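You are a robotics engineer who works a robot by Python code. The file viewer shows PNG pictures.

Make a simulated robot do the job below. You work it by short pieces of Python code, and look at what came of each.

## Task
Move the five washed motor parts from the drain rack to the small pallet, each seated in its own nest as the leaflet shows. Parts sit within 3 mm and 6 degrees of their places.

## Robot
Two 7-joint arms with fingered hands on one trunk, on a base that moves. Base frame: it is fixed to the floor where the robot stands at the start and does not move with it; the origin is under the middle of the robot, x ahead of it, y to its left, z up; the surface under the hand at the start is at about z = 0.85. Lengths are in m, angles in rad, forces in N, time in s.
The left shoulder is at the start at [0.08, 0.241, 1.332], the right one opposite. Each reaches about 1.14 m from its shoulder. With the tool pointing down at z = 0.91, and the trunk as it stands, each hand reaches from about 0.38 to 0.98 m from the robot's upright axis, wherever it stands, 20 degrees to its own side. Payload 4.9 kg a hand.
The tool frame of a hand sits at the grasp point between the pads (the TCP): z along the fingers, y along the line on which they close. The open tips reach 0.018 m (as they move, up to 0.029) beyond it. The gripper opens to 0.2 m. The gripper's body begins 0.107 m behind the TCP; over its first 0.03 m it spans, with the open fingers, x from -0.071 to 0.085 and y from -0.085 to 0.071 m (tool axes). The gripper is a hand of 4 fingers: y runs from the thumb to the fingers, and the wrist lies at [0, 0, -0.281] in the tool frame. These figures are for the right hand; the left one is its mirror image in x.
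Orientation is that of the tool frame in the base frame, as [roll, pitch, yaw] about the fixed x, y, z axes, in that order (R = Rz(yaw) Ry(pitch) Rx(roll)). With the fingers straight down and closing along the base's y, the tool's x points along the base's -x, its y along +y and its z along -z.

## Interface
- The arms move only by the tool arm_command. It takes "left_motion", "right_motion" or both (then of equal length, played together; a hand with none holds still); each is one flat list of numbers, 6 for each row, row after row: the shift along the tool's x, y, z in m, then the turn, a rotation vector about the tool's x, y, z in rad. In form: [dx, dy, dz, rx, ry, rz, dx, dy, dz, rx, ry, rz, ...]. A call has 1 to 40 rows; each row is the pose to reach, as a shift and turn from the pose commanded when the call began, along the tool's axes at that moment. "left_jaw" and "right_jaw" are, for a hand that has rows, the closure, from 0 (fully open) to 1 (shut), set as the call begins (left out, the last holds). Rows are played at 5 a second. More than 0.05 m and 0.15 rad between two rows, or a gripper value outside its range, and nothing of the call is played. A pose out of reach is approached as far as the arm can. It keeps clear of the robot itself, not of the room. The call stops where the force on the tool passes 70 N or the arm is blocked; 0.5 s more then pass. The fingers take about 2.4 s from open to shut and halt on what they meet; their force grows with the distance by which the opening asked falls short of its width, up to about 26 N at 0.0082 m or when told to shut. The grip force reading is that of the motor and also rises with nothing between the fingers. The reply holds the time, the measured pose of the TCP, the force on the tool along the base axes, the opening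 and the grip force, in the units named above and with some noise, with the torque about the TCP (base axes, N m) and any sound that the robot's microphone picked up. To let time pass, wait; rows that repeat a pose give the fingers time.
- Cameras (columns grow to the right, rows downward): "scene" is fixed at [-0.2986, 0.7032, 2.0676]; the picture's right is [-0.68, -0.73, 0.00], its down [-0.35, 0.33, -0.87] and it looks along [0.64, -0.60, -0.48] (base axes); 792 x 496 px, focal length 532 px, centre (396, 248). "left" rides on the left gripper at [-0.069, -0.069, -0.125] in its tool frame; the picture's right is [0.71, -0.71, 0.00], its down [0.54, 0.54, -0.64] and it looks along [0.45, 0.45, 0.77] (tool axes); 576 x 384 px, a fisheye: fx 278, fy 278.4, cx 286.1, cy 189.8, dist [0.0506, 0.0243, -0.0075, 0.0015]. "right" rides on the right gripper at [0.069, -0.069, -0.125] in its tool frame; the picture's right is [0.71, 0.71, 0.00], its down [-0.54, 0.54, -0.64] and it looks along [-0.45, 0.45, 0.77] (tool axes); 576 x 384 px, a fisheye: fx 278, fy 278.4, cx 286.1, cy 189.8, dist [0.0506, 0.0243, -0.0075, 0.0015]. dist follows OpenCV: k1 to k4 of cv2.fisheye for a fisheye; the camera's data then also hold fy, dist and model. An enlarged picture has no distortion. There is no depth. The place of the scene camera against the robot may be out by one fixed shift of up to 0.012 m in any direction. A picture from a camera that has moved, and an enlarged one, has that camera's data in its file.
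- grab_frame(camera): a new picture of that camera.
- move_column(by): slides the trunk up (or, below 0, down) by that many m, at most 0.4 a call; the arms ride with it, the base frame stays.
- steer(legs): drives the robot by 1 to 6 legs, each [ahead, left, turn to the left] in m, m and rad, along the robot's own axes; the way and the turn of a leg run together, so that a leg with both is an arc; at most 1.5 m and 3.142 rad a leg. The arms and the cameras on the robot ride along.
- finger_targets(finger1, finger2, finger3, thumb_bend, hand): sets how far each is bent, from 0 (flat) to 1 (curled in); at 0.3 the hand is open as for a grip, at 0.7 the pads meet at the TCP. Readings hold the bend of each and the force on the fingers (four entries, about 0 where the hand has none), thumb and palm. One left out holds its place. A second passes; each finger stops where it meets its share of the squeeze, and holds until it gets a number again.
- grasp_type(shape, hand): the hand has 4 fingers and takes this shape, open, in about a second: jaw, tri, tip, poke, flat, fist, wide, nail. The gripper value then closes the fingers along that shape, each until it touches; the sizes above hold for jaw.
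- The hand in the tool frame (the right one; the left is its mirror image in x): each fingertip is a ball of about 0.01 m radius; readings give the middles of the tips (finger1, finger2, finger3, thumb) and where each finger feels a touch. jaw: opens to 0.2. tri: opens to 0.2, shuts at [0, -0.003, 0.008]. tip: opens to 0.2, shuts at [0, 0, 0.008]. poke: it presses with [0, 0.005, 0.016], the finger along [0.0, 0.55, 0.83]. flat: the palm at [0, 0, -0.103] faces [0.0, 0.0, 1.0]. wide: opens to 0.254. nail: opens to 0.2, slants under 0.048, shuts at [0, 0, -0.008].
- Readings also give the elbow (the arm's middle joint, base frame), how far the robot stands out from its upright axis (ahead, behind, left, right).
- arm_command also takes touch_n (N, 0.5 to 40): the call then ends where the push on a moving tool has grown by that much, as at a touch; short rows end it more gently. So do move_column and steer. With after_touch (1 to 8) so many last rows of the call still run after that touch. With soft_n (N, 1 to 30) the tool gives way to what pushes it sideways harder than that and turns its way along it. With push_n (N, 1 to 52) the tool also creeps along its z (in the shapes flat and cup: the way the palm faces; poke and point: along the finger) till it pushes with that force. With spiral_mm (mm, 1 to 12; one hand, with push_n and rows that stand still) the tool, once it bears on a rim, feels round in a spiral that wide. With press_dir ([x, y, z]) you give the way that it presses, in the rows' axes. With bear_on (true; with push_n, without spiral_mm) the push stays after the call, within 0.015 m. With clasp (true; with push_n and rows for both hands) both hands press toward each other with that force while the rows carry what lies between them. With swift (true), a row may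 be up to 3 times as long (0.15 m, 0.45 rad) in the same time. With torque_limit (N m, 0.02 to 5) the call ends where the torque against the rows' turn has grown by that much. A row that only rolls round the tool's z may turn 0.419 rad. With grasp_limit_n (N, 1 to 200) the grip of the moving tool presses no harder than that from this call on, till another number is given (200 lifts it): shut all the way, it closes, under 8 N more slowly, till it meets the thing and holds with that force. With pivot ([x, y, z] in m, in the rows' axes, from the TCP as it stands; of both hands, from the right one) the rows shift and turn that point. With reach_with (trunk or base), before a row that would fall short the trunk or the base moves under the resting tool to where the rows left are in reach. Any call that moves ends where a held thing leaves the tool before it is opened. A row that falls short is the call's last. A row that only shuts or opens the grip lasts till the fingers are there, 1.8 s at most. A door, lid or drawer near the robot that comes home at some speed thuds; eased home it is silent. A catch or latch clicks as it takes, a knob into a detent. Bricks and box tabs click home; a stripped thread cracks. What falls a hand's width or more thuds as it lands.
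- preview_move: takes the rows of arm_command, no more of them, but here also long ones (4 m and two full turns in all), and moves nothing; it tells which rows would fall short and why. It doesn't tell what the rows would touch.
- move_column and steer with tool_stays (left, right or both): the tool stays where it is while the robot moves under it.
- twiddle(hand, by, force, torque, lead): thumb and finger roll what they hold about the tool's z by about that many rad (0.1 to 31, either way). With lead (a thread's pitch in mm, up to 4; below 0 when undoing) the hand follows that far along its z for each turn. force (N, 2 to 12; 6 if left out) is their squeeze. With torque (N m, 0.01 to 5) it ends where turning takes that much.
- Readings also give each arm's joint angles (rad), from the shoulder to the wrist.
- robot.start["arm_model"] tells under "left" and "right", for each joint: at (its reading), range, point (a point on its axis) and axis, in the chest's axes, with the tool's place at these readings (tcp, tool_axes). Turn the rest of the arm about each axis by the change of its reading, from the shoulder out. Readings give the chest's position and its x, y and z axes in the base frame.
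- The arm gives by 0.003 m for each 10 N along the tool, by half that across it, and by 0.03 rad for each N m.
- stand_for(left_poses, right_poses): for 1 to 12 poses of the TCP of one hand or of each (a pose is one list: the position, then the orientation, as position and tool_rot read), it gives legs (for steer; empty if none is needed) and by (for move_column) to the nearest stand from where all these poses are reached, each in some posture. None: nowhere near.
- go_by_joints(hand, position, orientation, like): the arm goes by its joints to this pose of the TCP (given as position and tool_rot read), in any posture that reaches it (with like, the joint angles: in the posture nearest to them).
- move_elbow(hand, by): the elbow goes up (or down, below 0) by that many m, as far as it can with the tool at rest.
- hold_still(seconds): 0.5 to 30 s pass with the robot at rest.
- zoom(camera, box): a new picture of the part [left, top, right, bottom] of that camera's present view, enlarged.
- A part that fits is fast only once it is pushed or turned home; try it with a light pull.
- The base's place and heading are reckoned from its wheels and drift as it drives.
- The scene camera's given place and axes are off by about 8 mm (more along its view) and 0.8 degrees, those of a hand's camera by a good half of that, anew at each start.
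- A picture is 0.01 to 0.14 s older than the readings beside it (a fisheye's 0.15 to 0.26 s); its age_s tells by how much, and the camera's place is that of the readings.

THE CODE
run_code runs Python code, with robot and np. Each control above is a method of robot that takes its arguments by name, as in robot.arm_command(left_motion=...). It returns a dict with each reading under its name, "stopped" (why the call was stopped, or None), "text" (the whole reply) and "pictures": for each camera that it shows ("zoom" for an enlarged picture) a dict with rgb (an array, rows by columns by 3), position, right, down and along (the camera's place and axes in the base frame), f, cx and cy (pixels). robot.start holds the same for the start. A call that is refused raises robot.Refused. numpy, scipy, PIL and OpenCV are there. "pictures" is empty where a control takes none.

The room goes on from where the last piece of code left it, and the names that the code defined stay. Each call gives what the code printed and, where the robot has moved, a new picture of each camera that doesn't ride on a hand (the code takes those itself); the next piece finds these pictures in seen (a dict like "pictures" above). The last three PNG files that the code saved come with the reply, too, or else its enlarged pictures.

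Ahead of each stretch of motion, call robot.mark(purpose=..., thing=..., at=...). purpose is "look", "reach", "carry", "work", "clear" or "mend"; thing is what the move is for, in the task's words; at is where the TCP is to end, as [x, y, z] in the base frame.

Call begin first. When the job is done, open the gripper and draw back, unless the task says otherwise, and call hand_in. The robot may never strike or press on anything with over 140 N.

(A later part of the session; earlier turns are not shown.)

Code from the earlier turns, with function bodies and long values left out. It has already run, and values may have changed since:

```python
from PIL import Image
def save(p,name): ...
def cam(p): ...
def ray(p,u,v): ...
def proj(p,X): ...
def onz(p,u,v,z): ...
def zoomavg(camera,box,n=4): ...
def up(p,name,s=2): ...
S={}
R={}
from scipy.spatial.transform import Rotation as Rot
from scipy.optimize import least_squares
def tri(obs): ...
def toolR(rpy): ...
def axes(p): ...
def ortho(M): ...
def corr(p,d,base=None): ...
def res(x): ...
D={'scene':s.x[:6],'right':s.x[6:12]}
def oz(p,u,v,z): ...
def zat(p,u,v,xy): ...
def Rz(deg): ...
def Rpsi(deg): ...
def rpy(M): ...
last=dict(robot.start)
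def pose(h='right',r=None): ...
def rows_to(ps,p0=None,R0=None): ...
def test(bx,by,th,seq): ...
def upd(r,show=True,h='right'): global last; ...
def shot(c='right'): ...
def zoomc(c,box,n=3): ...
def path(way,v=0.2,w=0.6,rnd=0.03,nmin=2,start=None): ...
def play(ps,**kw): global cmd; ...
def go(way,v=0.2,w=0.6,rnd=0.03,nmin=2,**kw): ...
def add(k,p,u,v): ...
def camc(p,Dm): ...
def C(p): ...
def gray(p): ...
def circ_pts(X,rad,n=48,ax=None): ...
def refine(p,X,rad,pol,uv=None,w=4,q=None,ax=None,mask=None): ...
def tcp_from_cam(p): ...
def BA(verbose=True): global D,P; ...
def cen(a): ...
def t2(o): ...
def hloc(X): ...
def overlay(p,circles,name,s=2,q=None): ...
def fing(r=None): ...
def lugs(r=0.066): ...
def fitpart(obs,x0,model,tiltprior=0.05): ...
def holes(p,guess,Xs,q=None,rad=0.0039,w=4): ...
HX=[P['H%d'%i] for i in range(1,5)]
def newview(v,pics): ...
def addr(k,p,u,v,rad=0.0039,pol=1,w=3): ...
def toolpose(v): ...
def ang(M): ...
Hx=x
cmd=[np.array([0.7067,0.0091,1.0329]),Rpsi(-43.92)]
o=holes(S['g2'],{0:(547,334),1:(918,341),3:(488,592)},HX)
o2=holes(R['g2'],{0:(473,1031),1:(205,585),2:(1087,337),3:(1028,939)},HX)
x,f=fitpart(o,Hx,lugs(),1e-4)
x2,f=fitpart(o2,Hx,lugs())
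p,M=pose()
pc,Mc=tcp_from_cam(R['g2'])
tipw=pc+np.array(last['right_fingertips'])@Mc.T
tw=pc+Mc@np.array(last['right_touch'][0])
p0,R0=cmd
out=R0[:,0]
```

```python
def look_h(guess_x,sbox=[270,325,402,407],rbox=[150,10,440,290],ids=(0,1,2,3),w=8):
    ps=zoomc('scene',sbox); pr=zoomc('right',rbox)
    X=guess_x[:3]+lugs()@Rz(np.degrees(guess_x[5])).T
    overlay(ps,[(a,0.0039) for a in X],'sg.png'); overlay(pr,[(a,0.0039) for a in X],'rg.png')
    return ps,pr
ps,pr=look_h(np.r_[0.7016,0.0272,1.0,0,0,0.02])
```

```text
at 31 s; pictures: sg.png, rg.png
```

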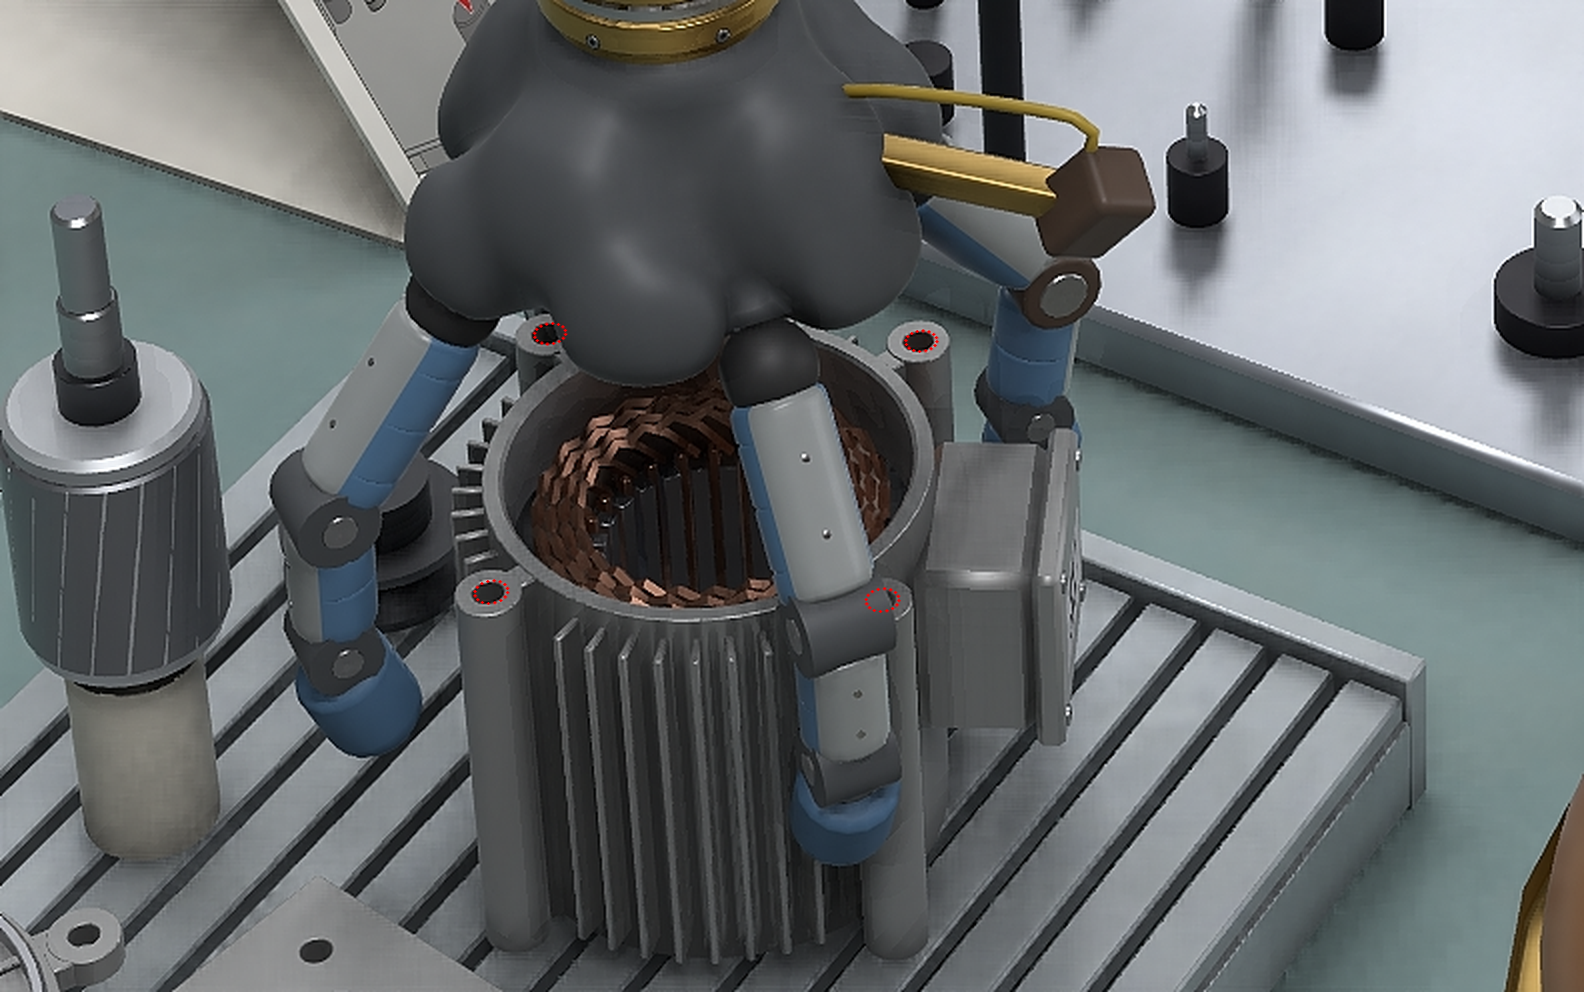

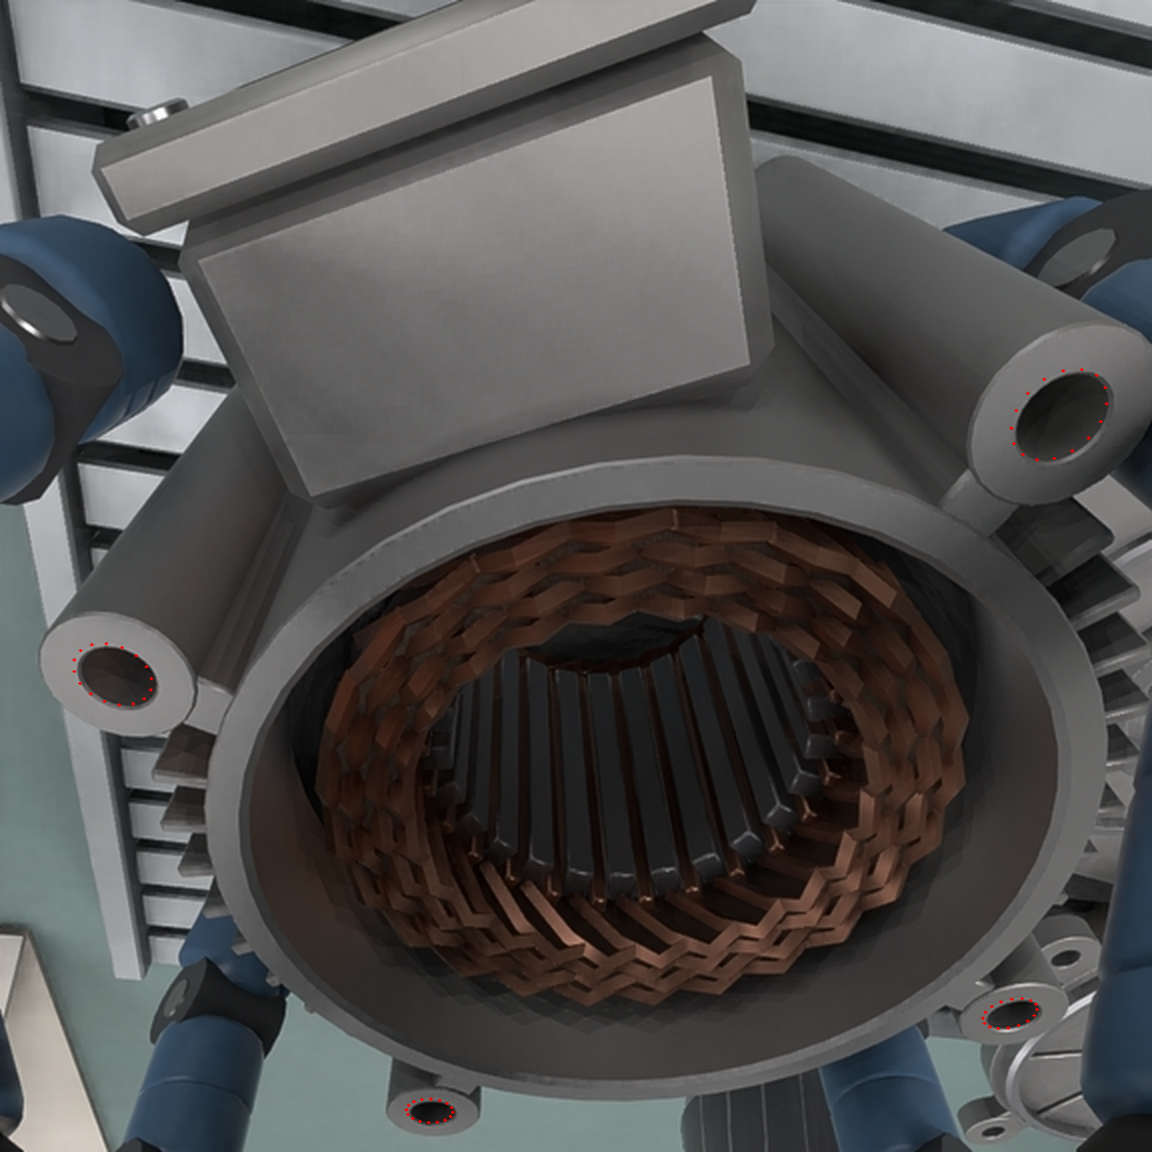

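```python
Hx=np.r_[0.7017,0.0277,1.0,0,0,0.02]
bd=np.array([np.cos(np.radians(226.15)),np.sin(np.radians(226.15)),0])
g=np.r_[Hx[:2],0.978]+0.0128*bd
robot.mark(purpose='mend',thing='motor housing',at=list(map(float,g)))
r=go([([0.7017,0.0262,0.957],Rpsi(-15.5)),(g,Rpsi(-43.85))],v=0.06,w=0.4,rnd=0.006,right_jaw=0.07); fing()
ps,pr=look_h(Hx)
```

```text
t 33.7 stop None pos [0.6943 0.0186 0.9778] tilt/psi [  0.15  -0.06 -43.64] F [-0.5, 0.0, 0.1] M [-0.01, -0.01, 0.01] w 0.1867 g 0.0
  meas-cmd mm [ 1.5  0.1 -0.2] deg [ 0.07 -0.14  0.21] joints [0.829, 1.464, -1.691, 2.025, 1.412, -1.506, 0.728] chest z 1.3443
bend [0.33, 0.33, 0.33, 0.33] ff [0.1, 0.1, 0.0, 0.1, 0.0, 0.0] tips [[0.1034, 0.0001, 0.0082], [0.0003, 0.1031, 0.0079], [-0.1033, 0.0007, 0.0082], [0.0003, -0.103, 0.009]] []
at 34 s; pictures: scene, sg.png, rg.png
```

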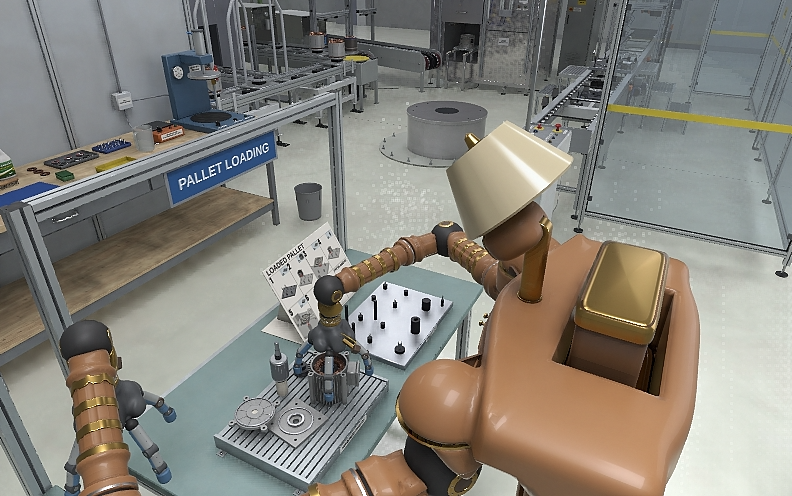

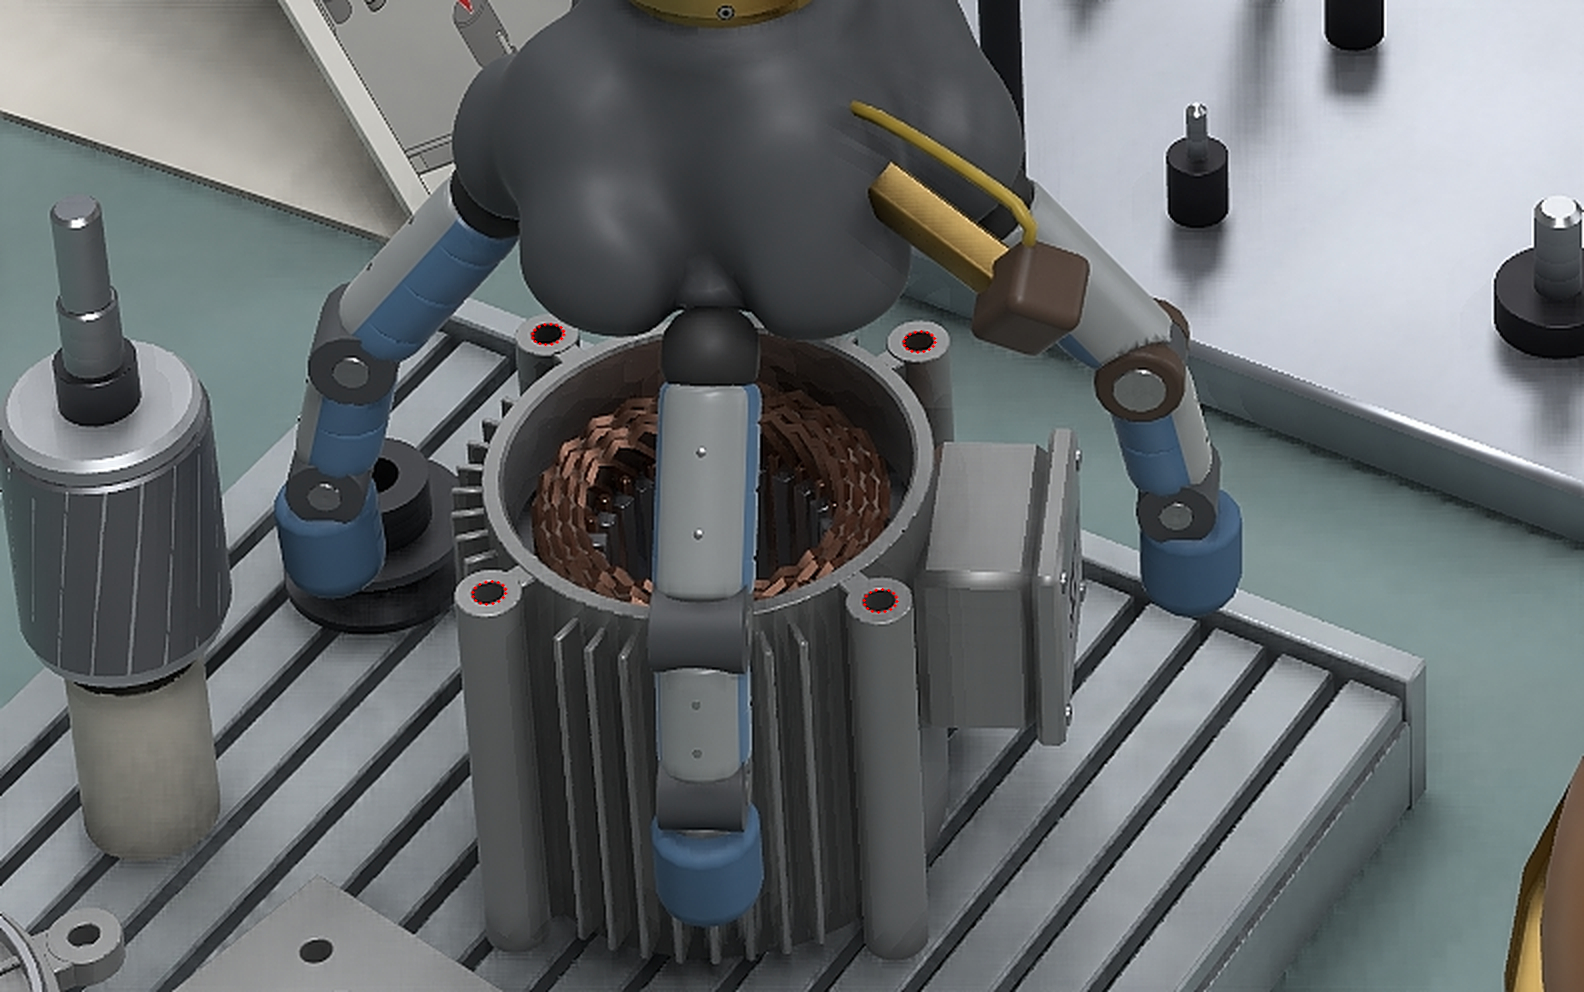

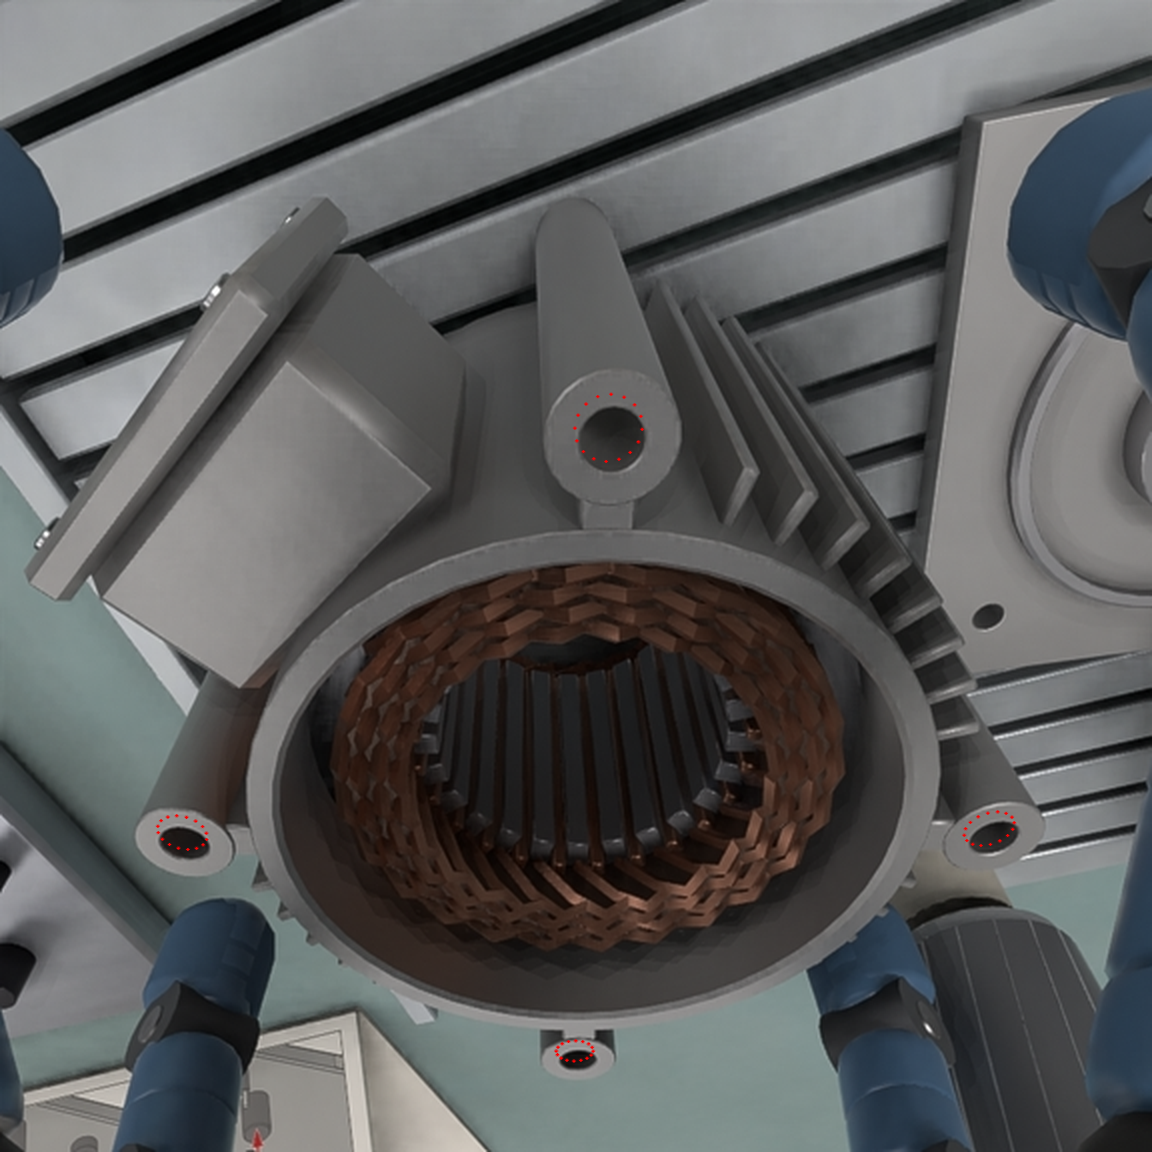

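```python
def hz(x):
    ps=zoomc('scene',[270,325,402,407],1); X=x[:3]+lugs()@Rz(np.degrees(x[5])).T; q=C(ps)
    o=holes(ps,{i:tuple(proj(q,X[i])[0]*2) for i in range(4)},X,w=6)
    return [round(zat(ps,u,v,X[i][:2])[2]*1000-1000,1).item() for _,i,u,v in o]
robot.mark(purpose='mend',thing='motor housing',at=list(map(float,g)))
r=play([tuple(cmd)],right_jaw=1.0); fing(); print(hz(Hx))
if max(r['right_finger forces'])<45:
    robot.mark(purpose='carry',thing='motor housing',at=[float(g[0]),float(g[1]),0.995])
    prev=0
    for i in range(3):
        p0,R0=cmd
        r=play([(p0+[0,0,z],R0) for z in (0.002,0.004)]); fing(); print('rise mm',hz(Hx))
        F=-r['right_wrist_force'][2]
        if r['stopped'] or F<prev+3: break
        prev=F
```

```text
t 36.0 stop None pos [0.6945 0.0187 0.9778] tilt/psi [  0.15  -0.17 -43.58] F [-0.8, 0.7, 0.2] M [0.01, 0.0, 0.0] w 0.143 g 0.0
  meas-cmd mm [ 1.7  0.2 -0.2] deg [-0.01 -0.23  0.27] joints [0.829, 1.464, -1.691, 2.025, 1.414, -1.506, 0.726] chest z 1.3443
bend [0.43, 0.4, 0.44, 0.41] ff [0.0, 0.2, 0.0, 0.1, 0.0, 0.1] tips [[0.0771, 0.0004, 0.0081], [0.0003, 0.084, 0.0078], [-0.076, -0.0002, 0.0072], [0.0005, -0.0859, 0.0093]] []
[0.2, 0.1, 0.1, 0.0]
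t 37.1 stop None pos [0.6934 0.0177 0.9786] tilt/psi [  0.26  -0.17 -43.58] F [-0.9, -0.8, -0.8] M [0.08, -0.08, 0.02] w 0.1326 g 26.0
  meas-cmd mm [ 0.6 -0.8 -3.4] deg [ 0.07 -0.31  0.27] joints [0.831, 1.464, -1.689, 2.03, 1.414, -1.508, 0.728] chest z 1.3442
bend [0.47, 0.41, 0.47, 0.42] ff [22.4, 23.5, 22.5, 0.0, 26.2, 0.1] tips [[0.0665, -0.0002, 0.0085], [0.0, 0.0828, 0.0074], [-0.0685, 0.0006, 0.0078], [-0.0001, -0.0819, 0.0074]] [('right_touch', [[0.0611, 0.0017, 0.0082], [-0.0014, 0.0754, 0.0078], [-0.0616, 0.0004, 0.0085], [0.0004, -0.0746, 0.0078]])]
rise mm [0.2, 0.1, 0.1, 0.0]
at 37 s; pictures: scene, 162_zoom.png, 164_zoom.png
```

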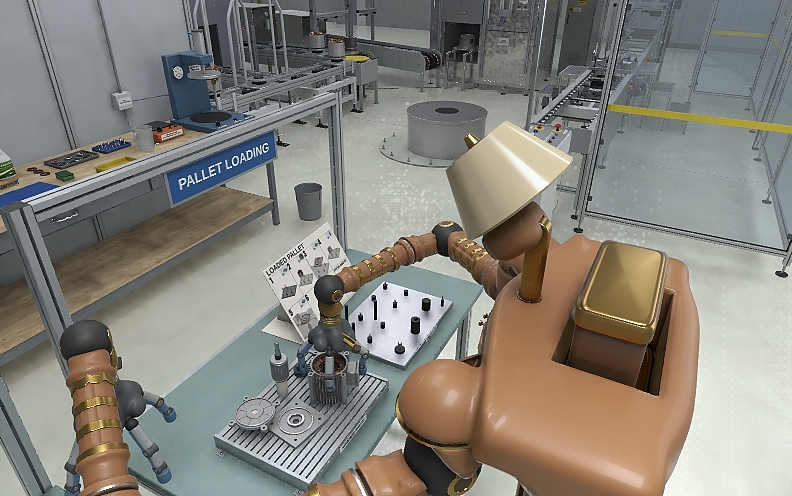

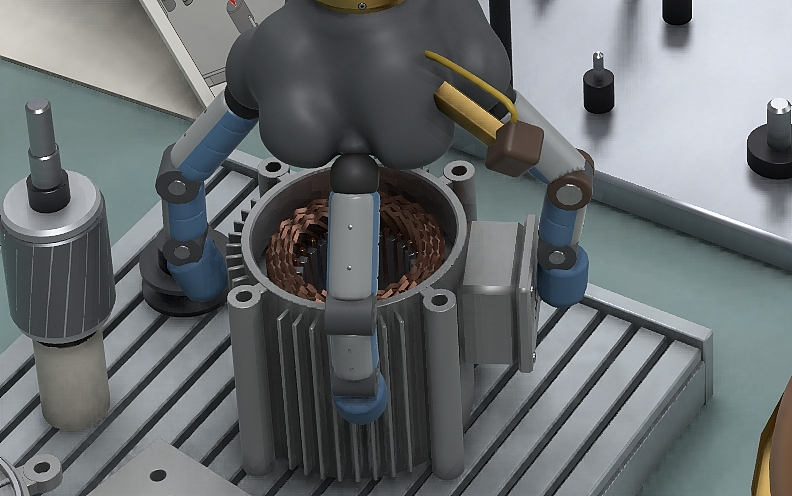

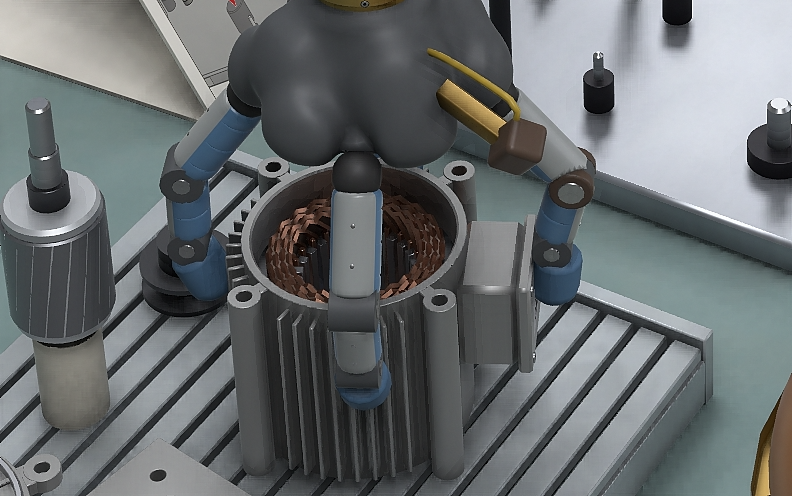

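```python
for i in range(3):
    p0,R0=cmd
    r=play([(p0+[0,0,z],R0) for z in (0.002,0.004)]); fing(); z=hz(Hx); print('rise mm',z)
    if r['stopped'] or r['right_position'][2]-0.978-np.mean(z)/1000>0.006: break
Image.new('RGB',(8,8)).save('x.png')
```

```text
t 37.8 stop None pos [0.6934 0.0178 0.9789] tilt/psi [  0.26  -0.17 -43.58] F [-0.8, -1.4, -12.1] M [0.08, -0.09, 0.05] w 0.1326 g 25.7
  meas-cmd mm [ 0.6 -0.7 -7.1] deg [ 0.07 -0.31  0.27] joints [0.833, 1.464, -1.688, 2.033, 1.414, -1.51, 0.73] chest z 1.3457
bend [0.47, 0.41, 0.46, 0.42] ff [21.9, 23.5, 22.8, 0.0, 26.4, 0.0] tips [[0.0665, -0.0002, 0.0085], [0.0, 0.0828, 0.0074], [-0.0685, 0.0006, 0.0078], [-0.0001, -0.0819, 0.0074]] [('right_touch', [[0.0612, 0.0015, 0.0079], [-0.0006, 0.0747, 0.0081], [-0.0625, 0.0, 0.0082], [0.0, -0.0751, 0.0079]])]
rise mm [0.2, 0.1, 0.1, 0.0]
t 38.5 stop None pos [0.6942 0.0181 0.9792] tilt/psi [  0.26  -0.17 -43.58] F [-2.0, -0.7, -21.3] M [0.06, -0.11, 0.06] w 0.1327 g 25.6
  meas-cmd mm [  1.4  -0.4 -10.8] deg [ 0.07 -0.31  0.27] joints [0.833, 1.47, -1.695, 2.033, 1.414, -1.499, 0.731] chest z 1.3462
bend [0.47, 0.41, 0.46, 0.42] ff [22.5, 24.0, 22.0, 0.0, 26.6, 0.1] tips [[0.0665, -0.0002, 0.0085], [0.0, 0.0828, 0.0074], [-0.0685, 0.0006, 0.0078], [-0.0001, -0.0819, 0.0074]] [('right_touch', [[0.0604, 0.0014, 0.0077], [-0.001, 0.0748, 0.0079], [-0.0618, 0.0015, 0.0082], [0.0006, -0.0759, 0.0084]])]
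rise mm [0.3, 0.3, 0.2, 0.1]
t 39.2 stop None pos [0.6947 0.0185 0.9809] tilt/psi [ -0.26   0.   -43.52] F [0.0, -0.4, -37.1] M [-0.16, 0.19, -0.04] w 0.1327 g 26.2
  meas-cmd mm [  1.9   0.  -13.1] deg [-0.19  0.18  0.33] joints [0.827, 1.473, -1.689, 2.028, 1.426, -1.51, 0.73] chest z 1.3461
bend [0.47, 0.41, 0.46, 0.42] ff [21.8, 25.2, 22.9, 0.0, 25.5, 0.0] tips [[0.0665, -0.0002, 0.0085], [0.0, 0.0828, 0.0074], [-0.0694, -0.0003, 0.0081], [-0.0001, -0.0819, 0.0074]] [('right_touch', [[0.0611, 0.0005, 0.008], [-0.0006, 0.0763, 0.0075], [-0.0616, 0.0002, 0.0074], [0.0, -0.0742, 0.0084]])]
rise mm [1.5, 3.1, 3.0, 1.4]
at 39 s; pictures: scene, x.png
```

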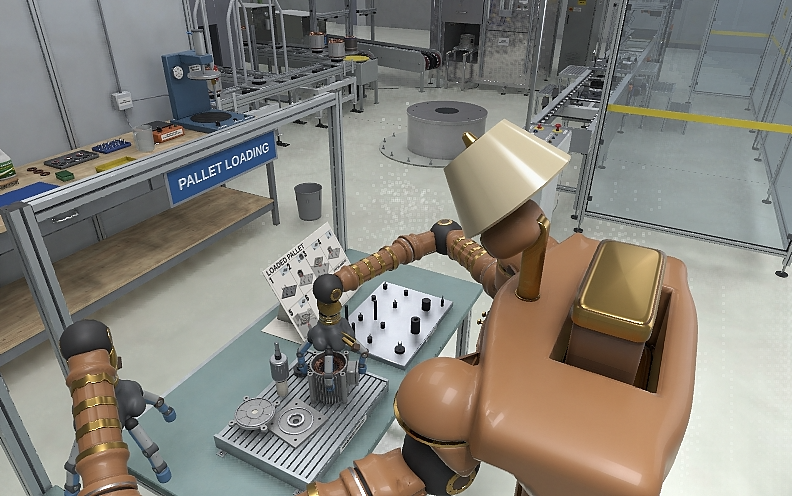

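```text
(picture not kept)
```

```python
def toolcam(p):
    """camera in the tool frame (calibrated)"""
    q=corr(p,D['right']); t,M=tcp_from_cam(p); q=dict(q)
    q['position']=M.T@(q['position']-t)
    for a in ('right','down','along'): q[a]=M.T@q[a]
    return q
def inhand(Tp,TR,model,box=[150,10,440,290],ids=None,rad=0.0039,w=8,name=None,n=2):
    pr=zoomc('right',box,n); q=toolcam(pr); ids=range(len(model)) if ids is None else ids
    for ww in (w,3):
        X=Tp+model@TR.T; ob=[(i,refine(pr,X[i],rad,1,w=ww,q=q,ax=TR)[0]) for i in ids]
        f=lambda x:np.concatenate([proj(q,Tp+x[:3]+Rot.from_rotvec(x[3:]).as_matrix()@TR@model[i])[0]*2-c for i,c in ob])
        s=least_squares(f,np.zeros(6),x_scale=0.001); Tp=Tp+s.x[:3]; TR=Rot.from_rotvec(s.x[3:]).as_matrix()@TR
    if name: overlay(pr,[(a,rad,TR) for a in Tp+model@TR.T],name,q=q)
    up_=TR[:,2]; print('  in hand mm',np.round(Tp*1000,2),'axis tilt deg',np.round(np.degrees(up_[:2]),2),'yaw',round(np.degrees(np.arctan2(TR[1,0],TR[0,0])),2),'res',round(np.abs(s.fun).max(),2))
    return Tp,TR
M=Rpsi(-43.58); Tp0=M.T@(Hx[:3]-[0.694,0.0182,0.978]); TR0=M.T@Rz(1.15)
Tp,TR=inhand(Tp0,TR0,lugs())
p0,R0=cmd
r=play([(p0+[0,0,z],R0) for z in (0.0005,0.0012,0.002,0.0028,0.0035,0.004,0.004,0.004,0.004)]); fing(); print(r['right_mean force'])
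Tp,TR=inhand(Tp,TR,lugs(),name='rg.png')
S['g2']=zoomc('scene',[270,325,402,407]); up(S['g2'],'sg.png')
```

```text
in hand mm [ -0.32  13.67 -20.09] axis tilt deg [-0.04  0.69] yaw 135.23 res 0.04
t 41.1 stop None pos [0.6946 0.0176 0.9979] tilt/psi [  0.03   0.   -43.58] F [-1.3, -1.3, -33.3] M [-0.14, 0.12, -0.03] w 0.1318 g 26.3
  meas-cmd mm [ 1.8 -0.9 -0.1] deg [ 0.02 -0.02  0.27] joints [0.831, 1.487, -1.663, 2.035, 1.449, -1.525, 0.731] chest z 1.3469
bend [0.47, 0.41, 0.46, 0.43] ff [21.3, 26.2, 23.5, 0.0, 23.8, 0.0] tips [[0.0659, -0.0008, 0.0077], [0.0014, 0.083, 0.008], [-0.0694, -0.0037, 0.0074], [0.0002, -0.0811, 0.0079]] [('right_touch', [[0.0604, 0.0001, 0.0075], [0.0011, 0.0761, 0.0081], [-0.0636, -0.0022, 0.0085], [-0.0006, -0.0742, 0.0077]])]
[-0.24, -0.69, -35.03]
  in hand mm [ -1.18  14.2  -19.42] axis tilt deg [ 0.19 -0.05] yaw 135.49 res 1.43
at 41 s; pictures: scene, rg.png, sg.png
```

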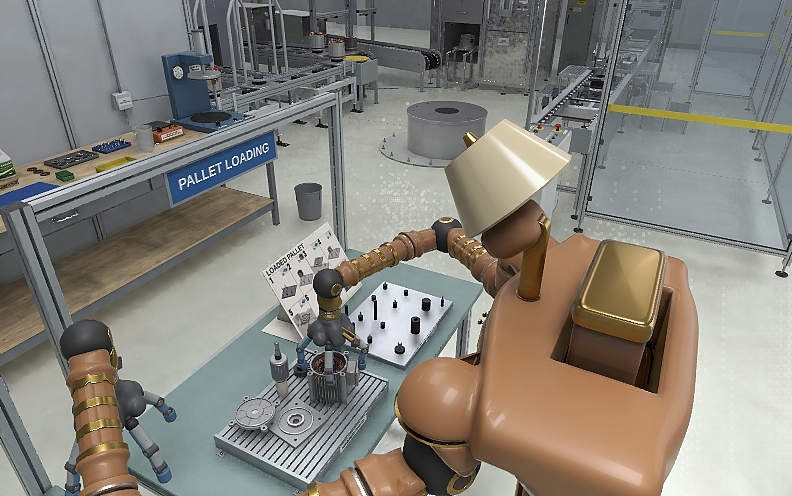

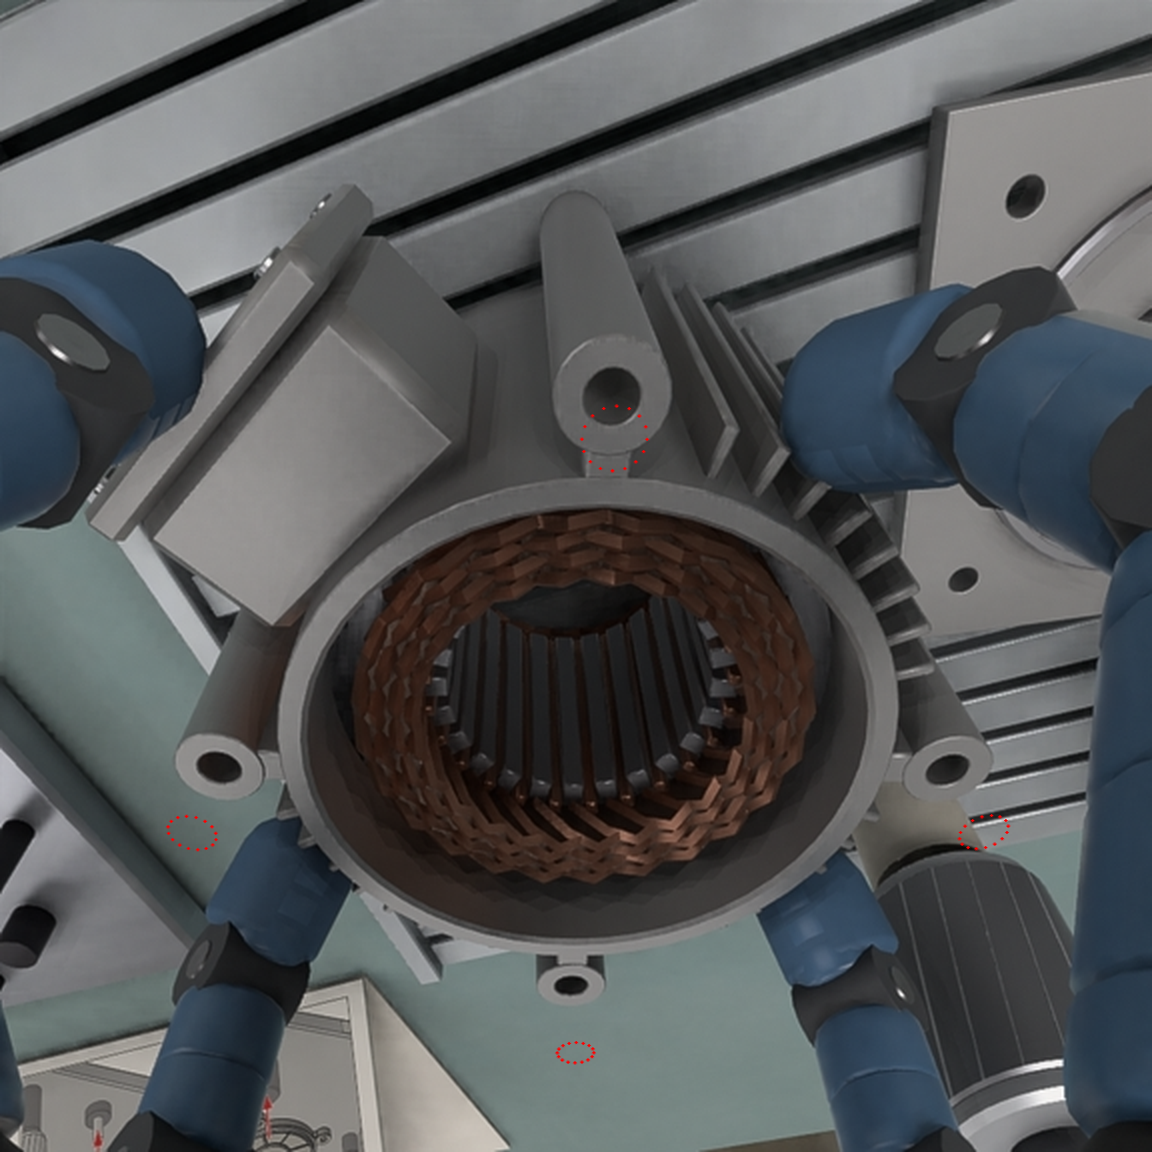

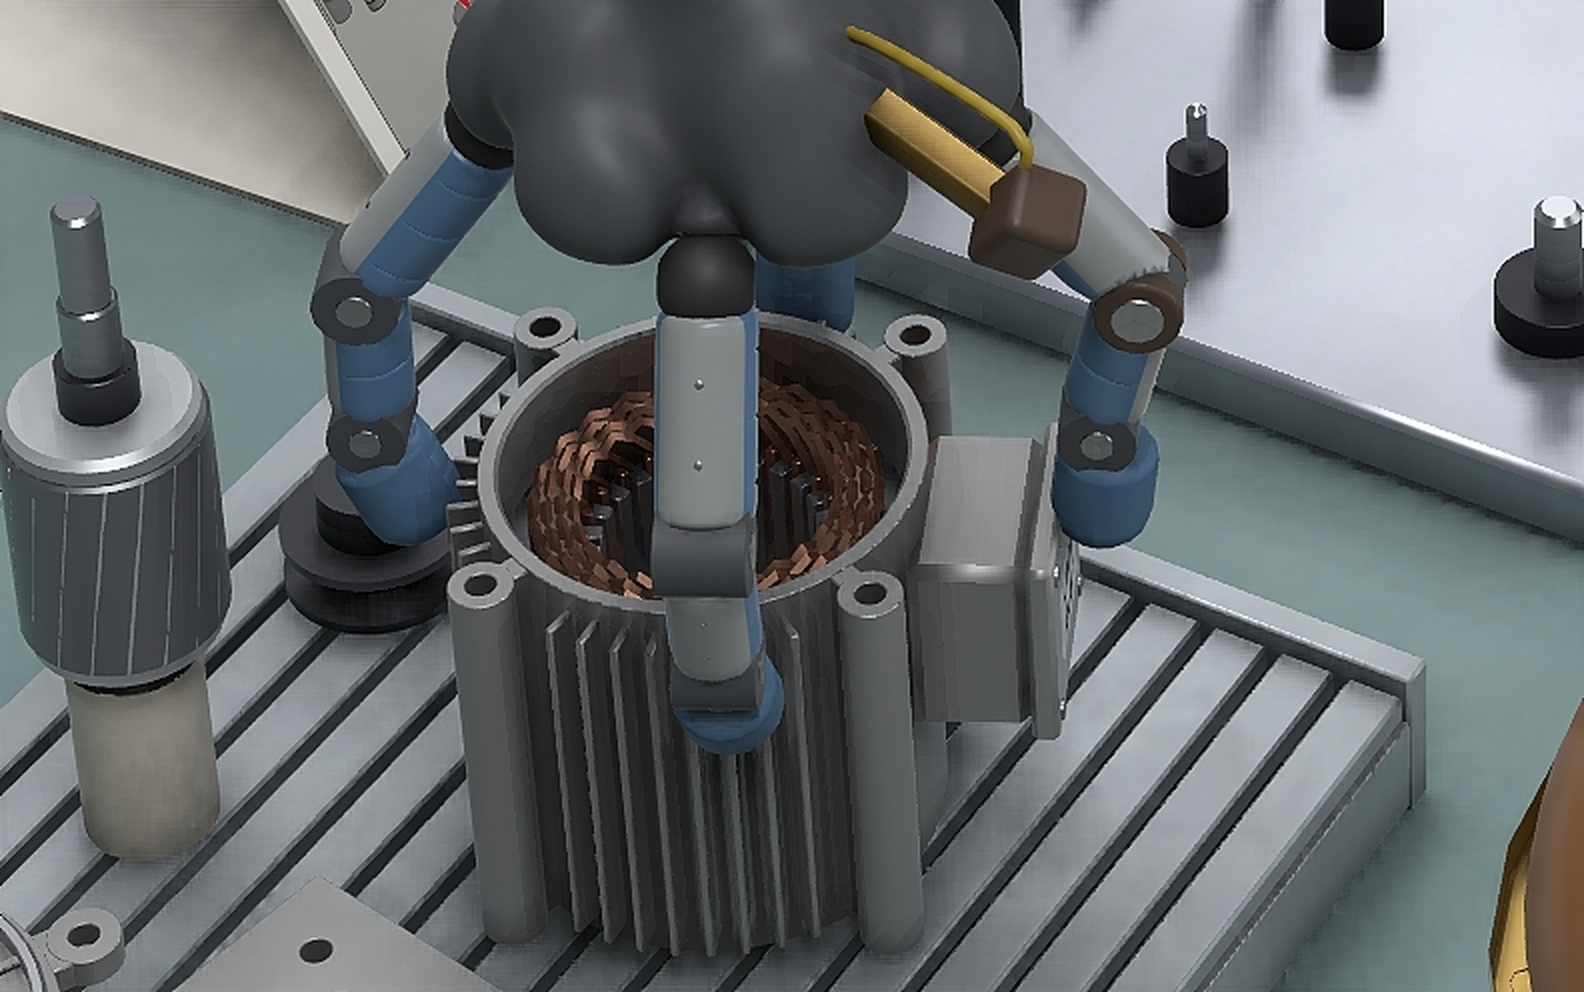

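```python
Tp,TR=inhand(Tp+[0,0,0.0155],TR,lugs(),name='rg.png',w=10)
o=holes(S['g2'],{0:(545,327),1:(914,334),2:(870,594),3:(480,584)},HX)
pc,Mc=tcp_from_cam(zoomc('right',[150,10,440,290],1)); p,M=pose(); print(pc,p)
c=(pc+p)/2+Mc@Tp; print('centre',c,'axis',Mc@TR[:,2])
X=c+lugs()@(Mc@TR).T
print([np.round(zat(S['g2'],u,v,X[i][:2])[2]*1000-1000,1) for _,i,u,v in o])
```

```text
in hand mm [-1.17 14.55 -2.86] axis tilt deg [-0.04  0.59] yaw 136.01 res 0.05
[0.6957 0.0174 0.9982] [0.6946 0.0176 0.9979]
centre [0.706  0.0272 1.0009] axis [0.0049 0.0083 1.    ]
[np.float64(-1.2), np.float64(-0.4), np.float64(-0.6), np.float64(-1.5)]
at 41 s; pictures: rg.png
```

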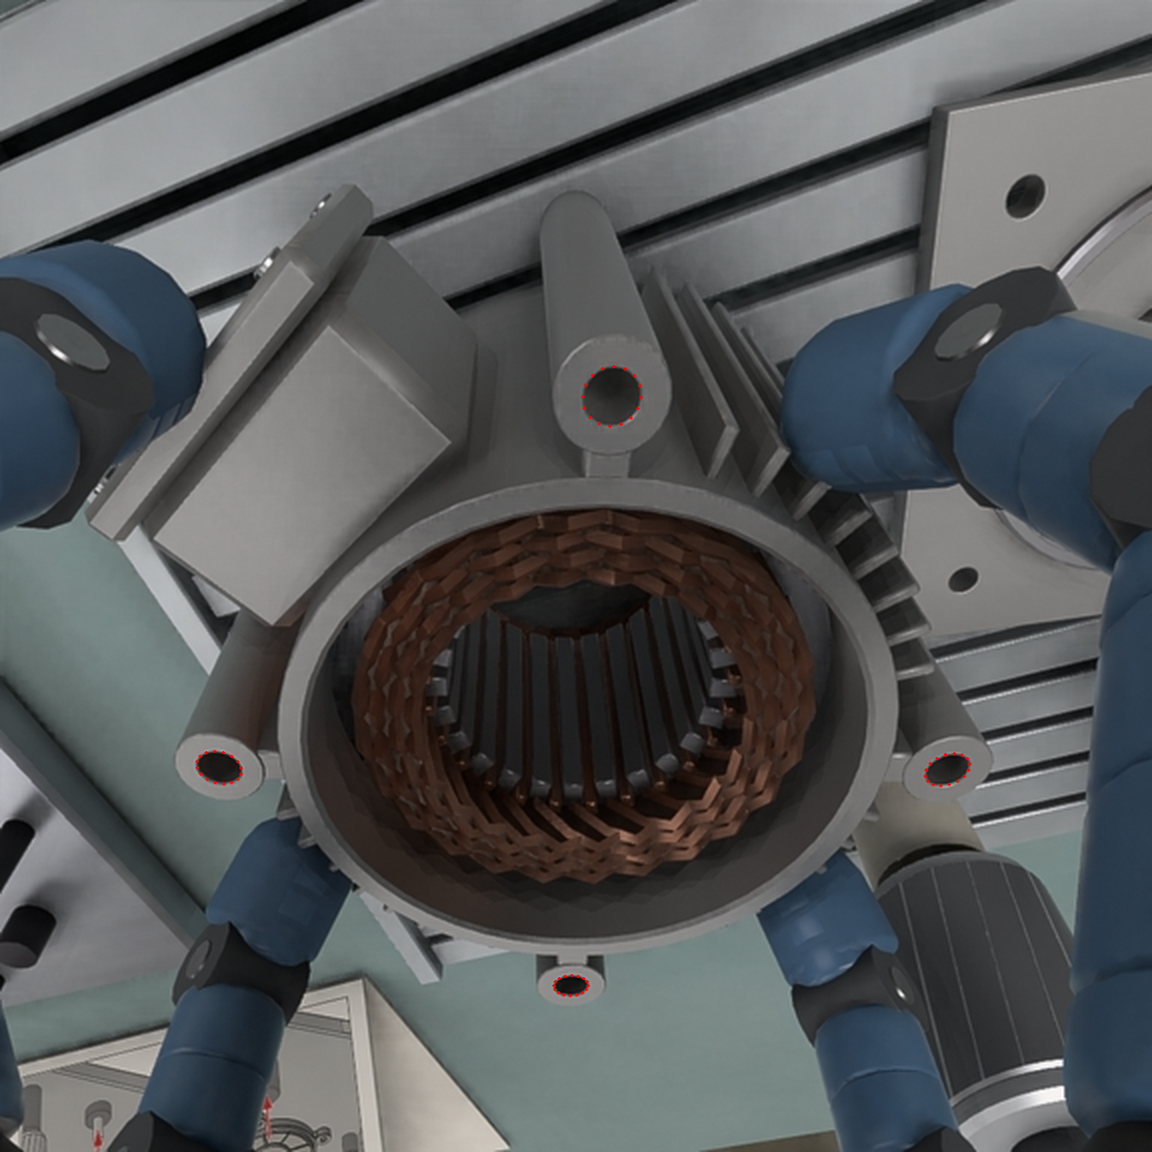

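```python
def finger_plane(u,v,tcp,psi,off=0.0125):
    M=Rpsi(psi); o,d=ray(C(S['g2']),(u+.4)/2,(v+1)/2); n=M[:,0]
    t=(off-(o-tcp)@n)/(d@n); l=M.T@(o+t*d-tcp); return np.round(l[1:]*1000,1)
for nm,tcp,psi,pts in [('r103',[0.694,0.0182,0.978],-43.64,[(350,373),(323,495),(1144,391),(1176,516)]),('r83',[0.695,0.0175,0.998],-43.58,[(352,312),(365,443),(1137,320),(1096,445)]),('shut',[0.7067,0.0091,1.0329],-43.92,[(509,191),(600,310),(972,199),(869,299)])]:
    print(nm,[finger_plane(u,v,np.array(tcp),psi) for u,v in pts])
# box underside from the first scene picture (housing at its first place)
Hc0=np.array([0.7038,0.0051,0.9999]); Mh=Rz(226.44)
def side(u,v,lat):
    o,d=ray(C(S['a']),(u+.4)/2,(v+1)/2); n=Mh[:,1]; t=(lat-(o-Hc0)@n)/(d@n); return np.round(Mh.T@(o+t*d-Hc0)*1000,1)
print('box',[side(u,v,-0.025) for u,v in [(1182,456),(1182,596),(1272,596),(1272,458)]])
print('cover',[side(u,v,-0.0275) for u,v in [(1290,457),(1290,612),(1308,612),(1308,457)]])
ps=zoomc('scene',[290,335,374,388]); up(ps,'z2.png')
```

```text
r103 [array([ 95.4, -58.5]), array([105. , -19.9]), array([-95.5, -57.3]), array([-102.6,  -18.1])]
r83 [array([ 93.5, -56.4]), array([ 93.6, -15.7]), array([-94.3, -58. ]), array([-83.6, -19. ])]
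shut [array([ 54.4, -47.2]), array([ 34.7, -11.2]), array([-56.5, -47.7]), array([-30.6, -16.3])]
box [array([ 56.8, -25. , -15.9]), array([ 55.5, -25. , -61.6]), array([ 77.8, -25. , -61. ]), array([ 78.8, -25. , -16. ])]
cover [array([ 83.5, -27.5, -13.3]), array([ 82.4, -27.5, -63.9]), array([ 86.9, -27.5, -63.8]), array([ 87.9, -27.5, -13.2])]
at 41 s; pictures: z2.png
```

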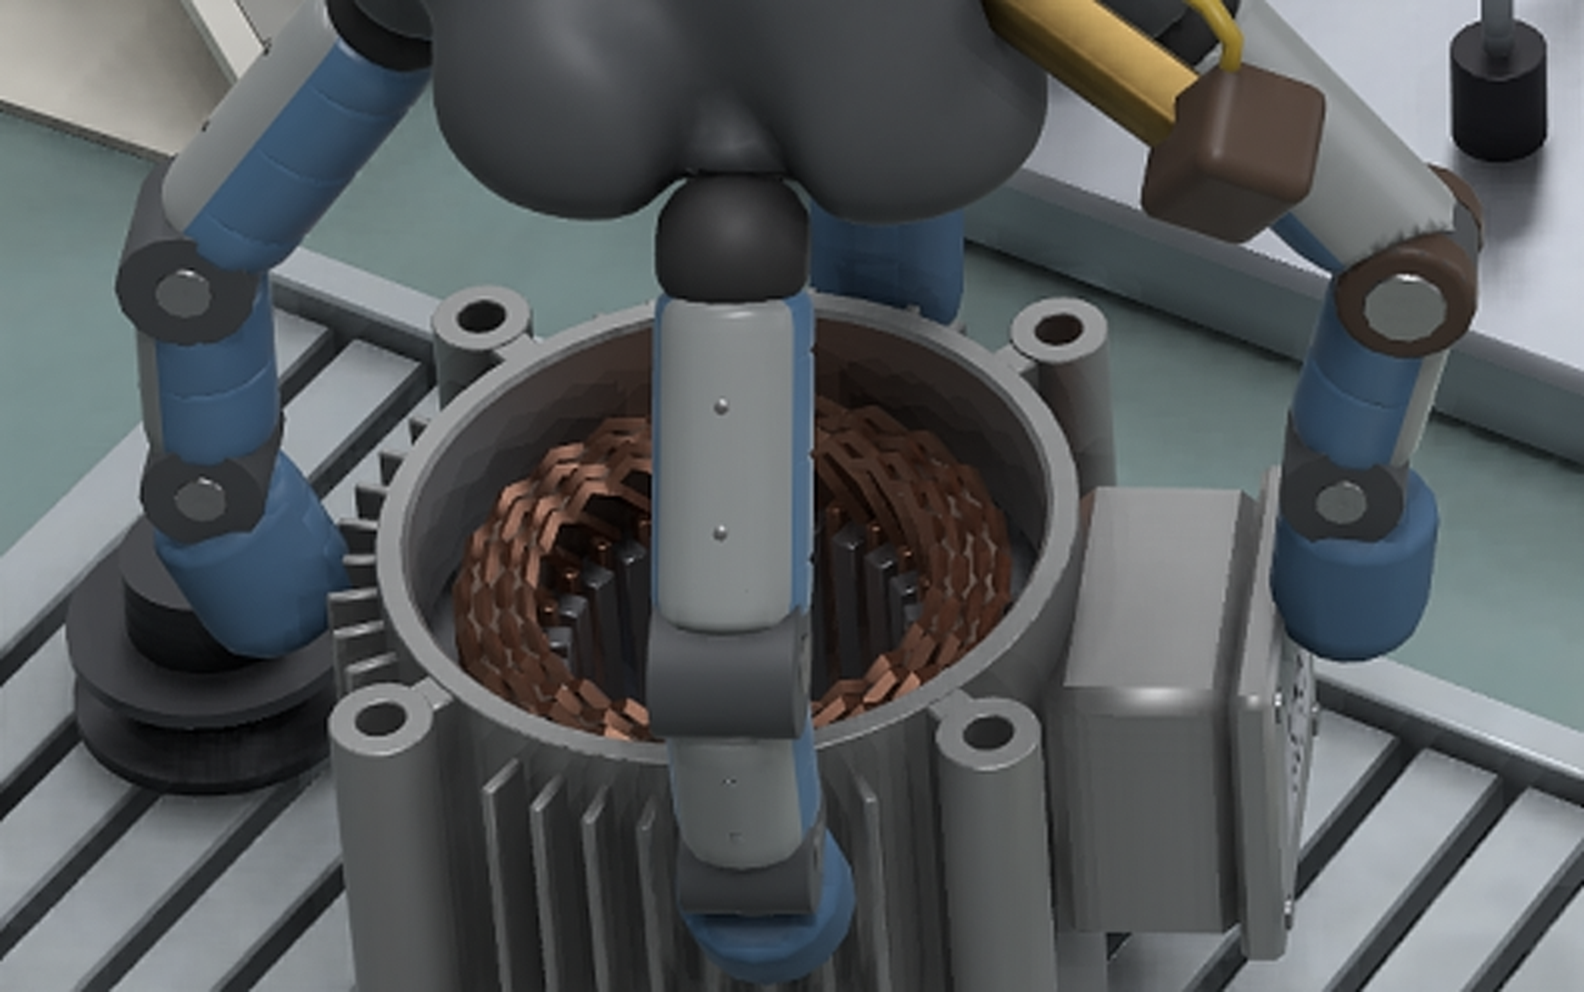

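```python
robot.mark(purpose='mend',thing='motor housing',at=[0.695,0.017,0.964])
p0,R0=cmd
r=play([(p0-[0,0,z],R0) for z in (0.002,0.005,0.008,0.010)]); fing()
r=play([tuple(cmd)],right_jaw=0.1); fing()
ps,pr=look_h(np.r_[0.7045,0.0265,1.0,0,0,0.008])
```

```text
t 42.1 stop None pos [0.6939 0.0178 0.9969] tilt/psi [  0.38   0.   -43.58] F [-3.7, -3.3, -12.5] M [-0.01, -0.01, 0.0] w 0.1318 g 25.9
  meas-cmd mm [ 1.1 -0.7  8.9] deg [ 0.27 -0.26  0.27] joints [0.834, 1.48, -1.665, 2.037, 1.436, -1.52, 0.73] chest z 1.347
bend [0.47, 0.41, 0.46, 0.43] ff [21.6, 24.1, 23.5, 0.0, 25.9, 0.0] tips [[0.0659, -0.0008, 0.0077], [0.0008, 0.0819, 0.0082], [-0.0694, -0.0037, 0.0074], [0.0002, -0.0811, 0.0079]] [('right_touch', [[0.0598, -0.0008, 0.008], [0.0008, 0.0761, 0.0088], [-0.0631, -0.0023, 0.0073], [-0.0005, -0.0749, 0.0083]])]
t 44.8 stop None pos [0.6952 0.0186 0.9973] tilt/psi [  0.89   0.   -43.58] F [-0.1, 0.0, 0.2] M [0.01, -0.02, 0.0] w 0.1819 g 0.1
  meas-cmd mm [2.4 0.1 9.3] deg [ 0.65 -0.62  0.27] joints [0.836, 1.477, -1.66, 2.04, 1.431, -1.522, 0.73] chest z 1.3468
bend [0.34, 0.34, 0.34, 0.34] ff [0.1, 0.0, 0.0, 0.1, 0.0, 0.0] tips [[0.1006, -0.0002, 0.0083], [-0.0008, 0.1012, 0.0076], [-0.0996, 0.0, 0.008], [0.0002, -0.1004, 0.0082]] []
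at 45 s; pictures: scene, sg.png, rg.png
```

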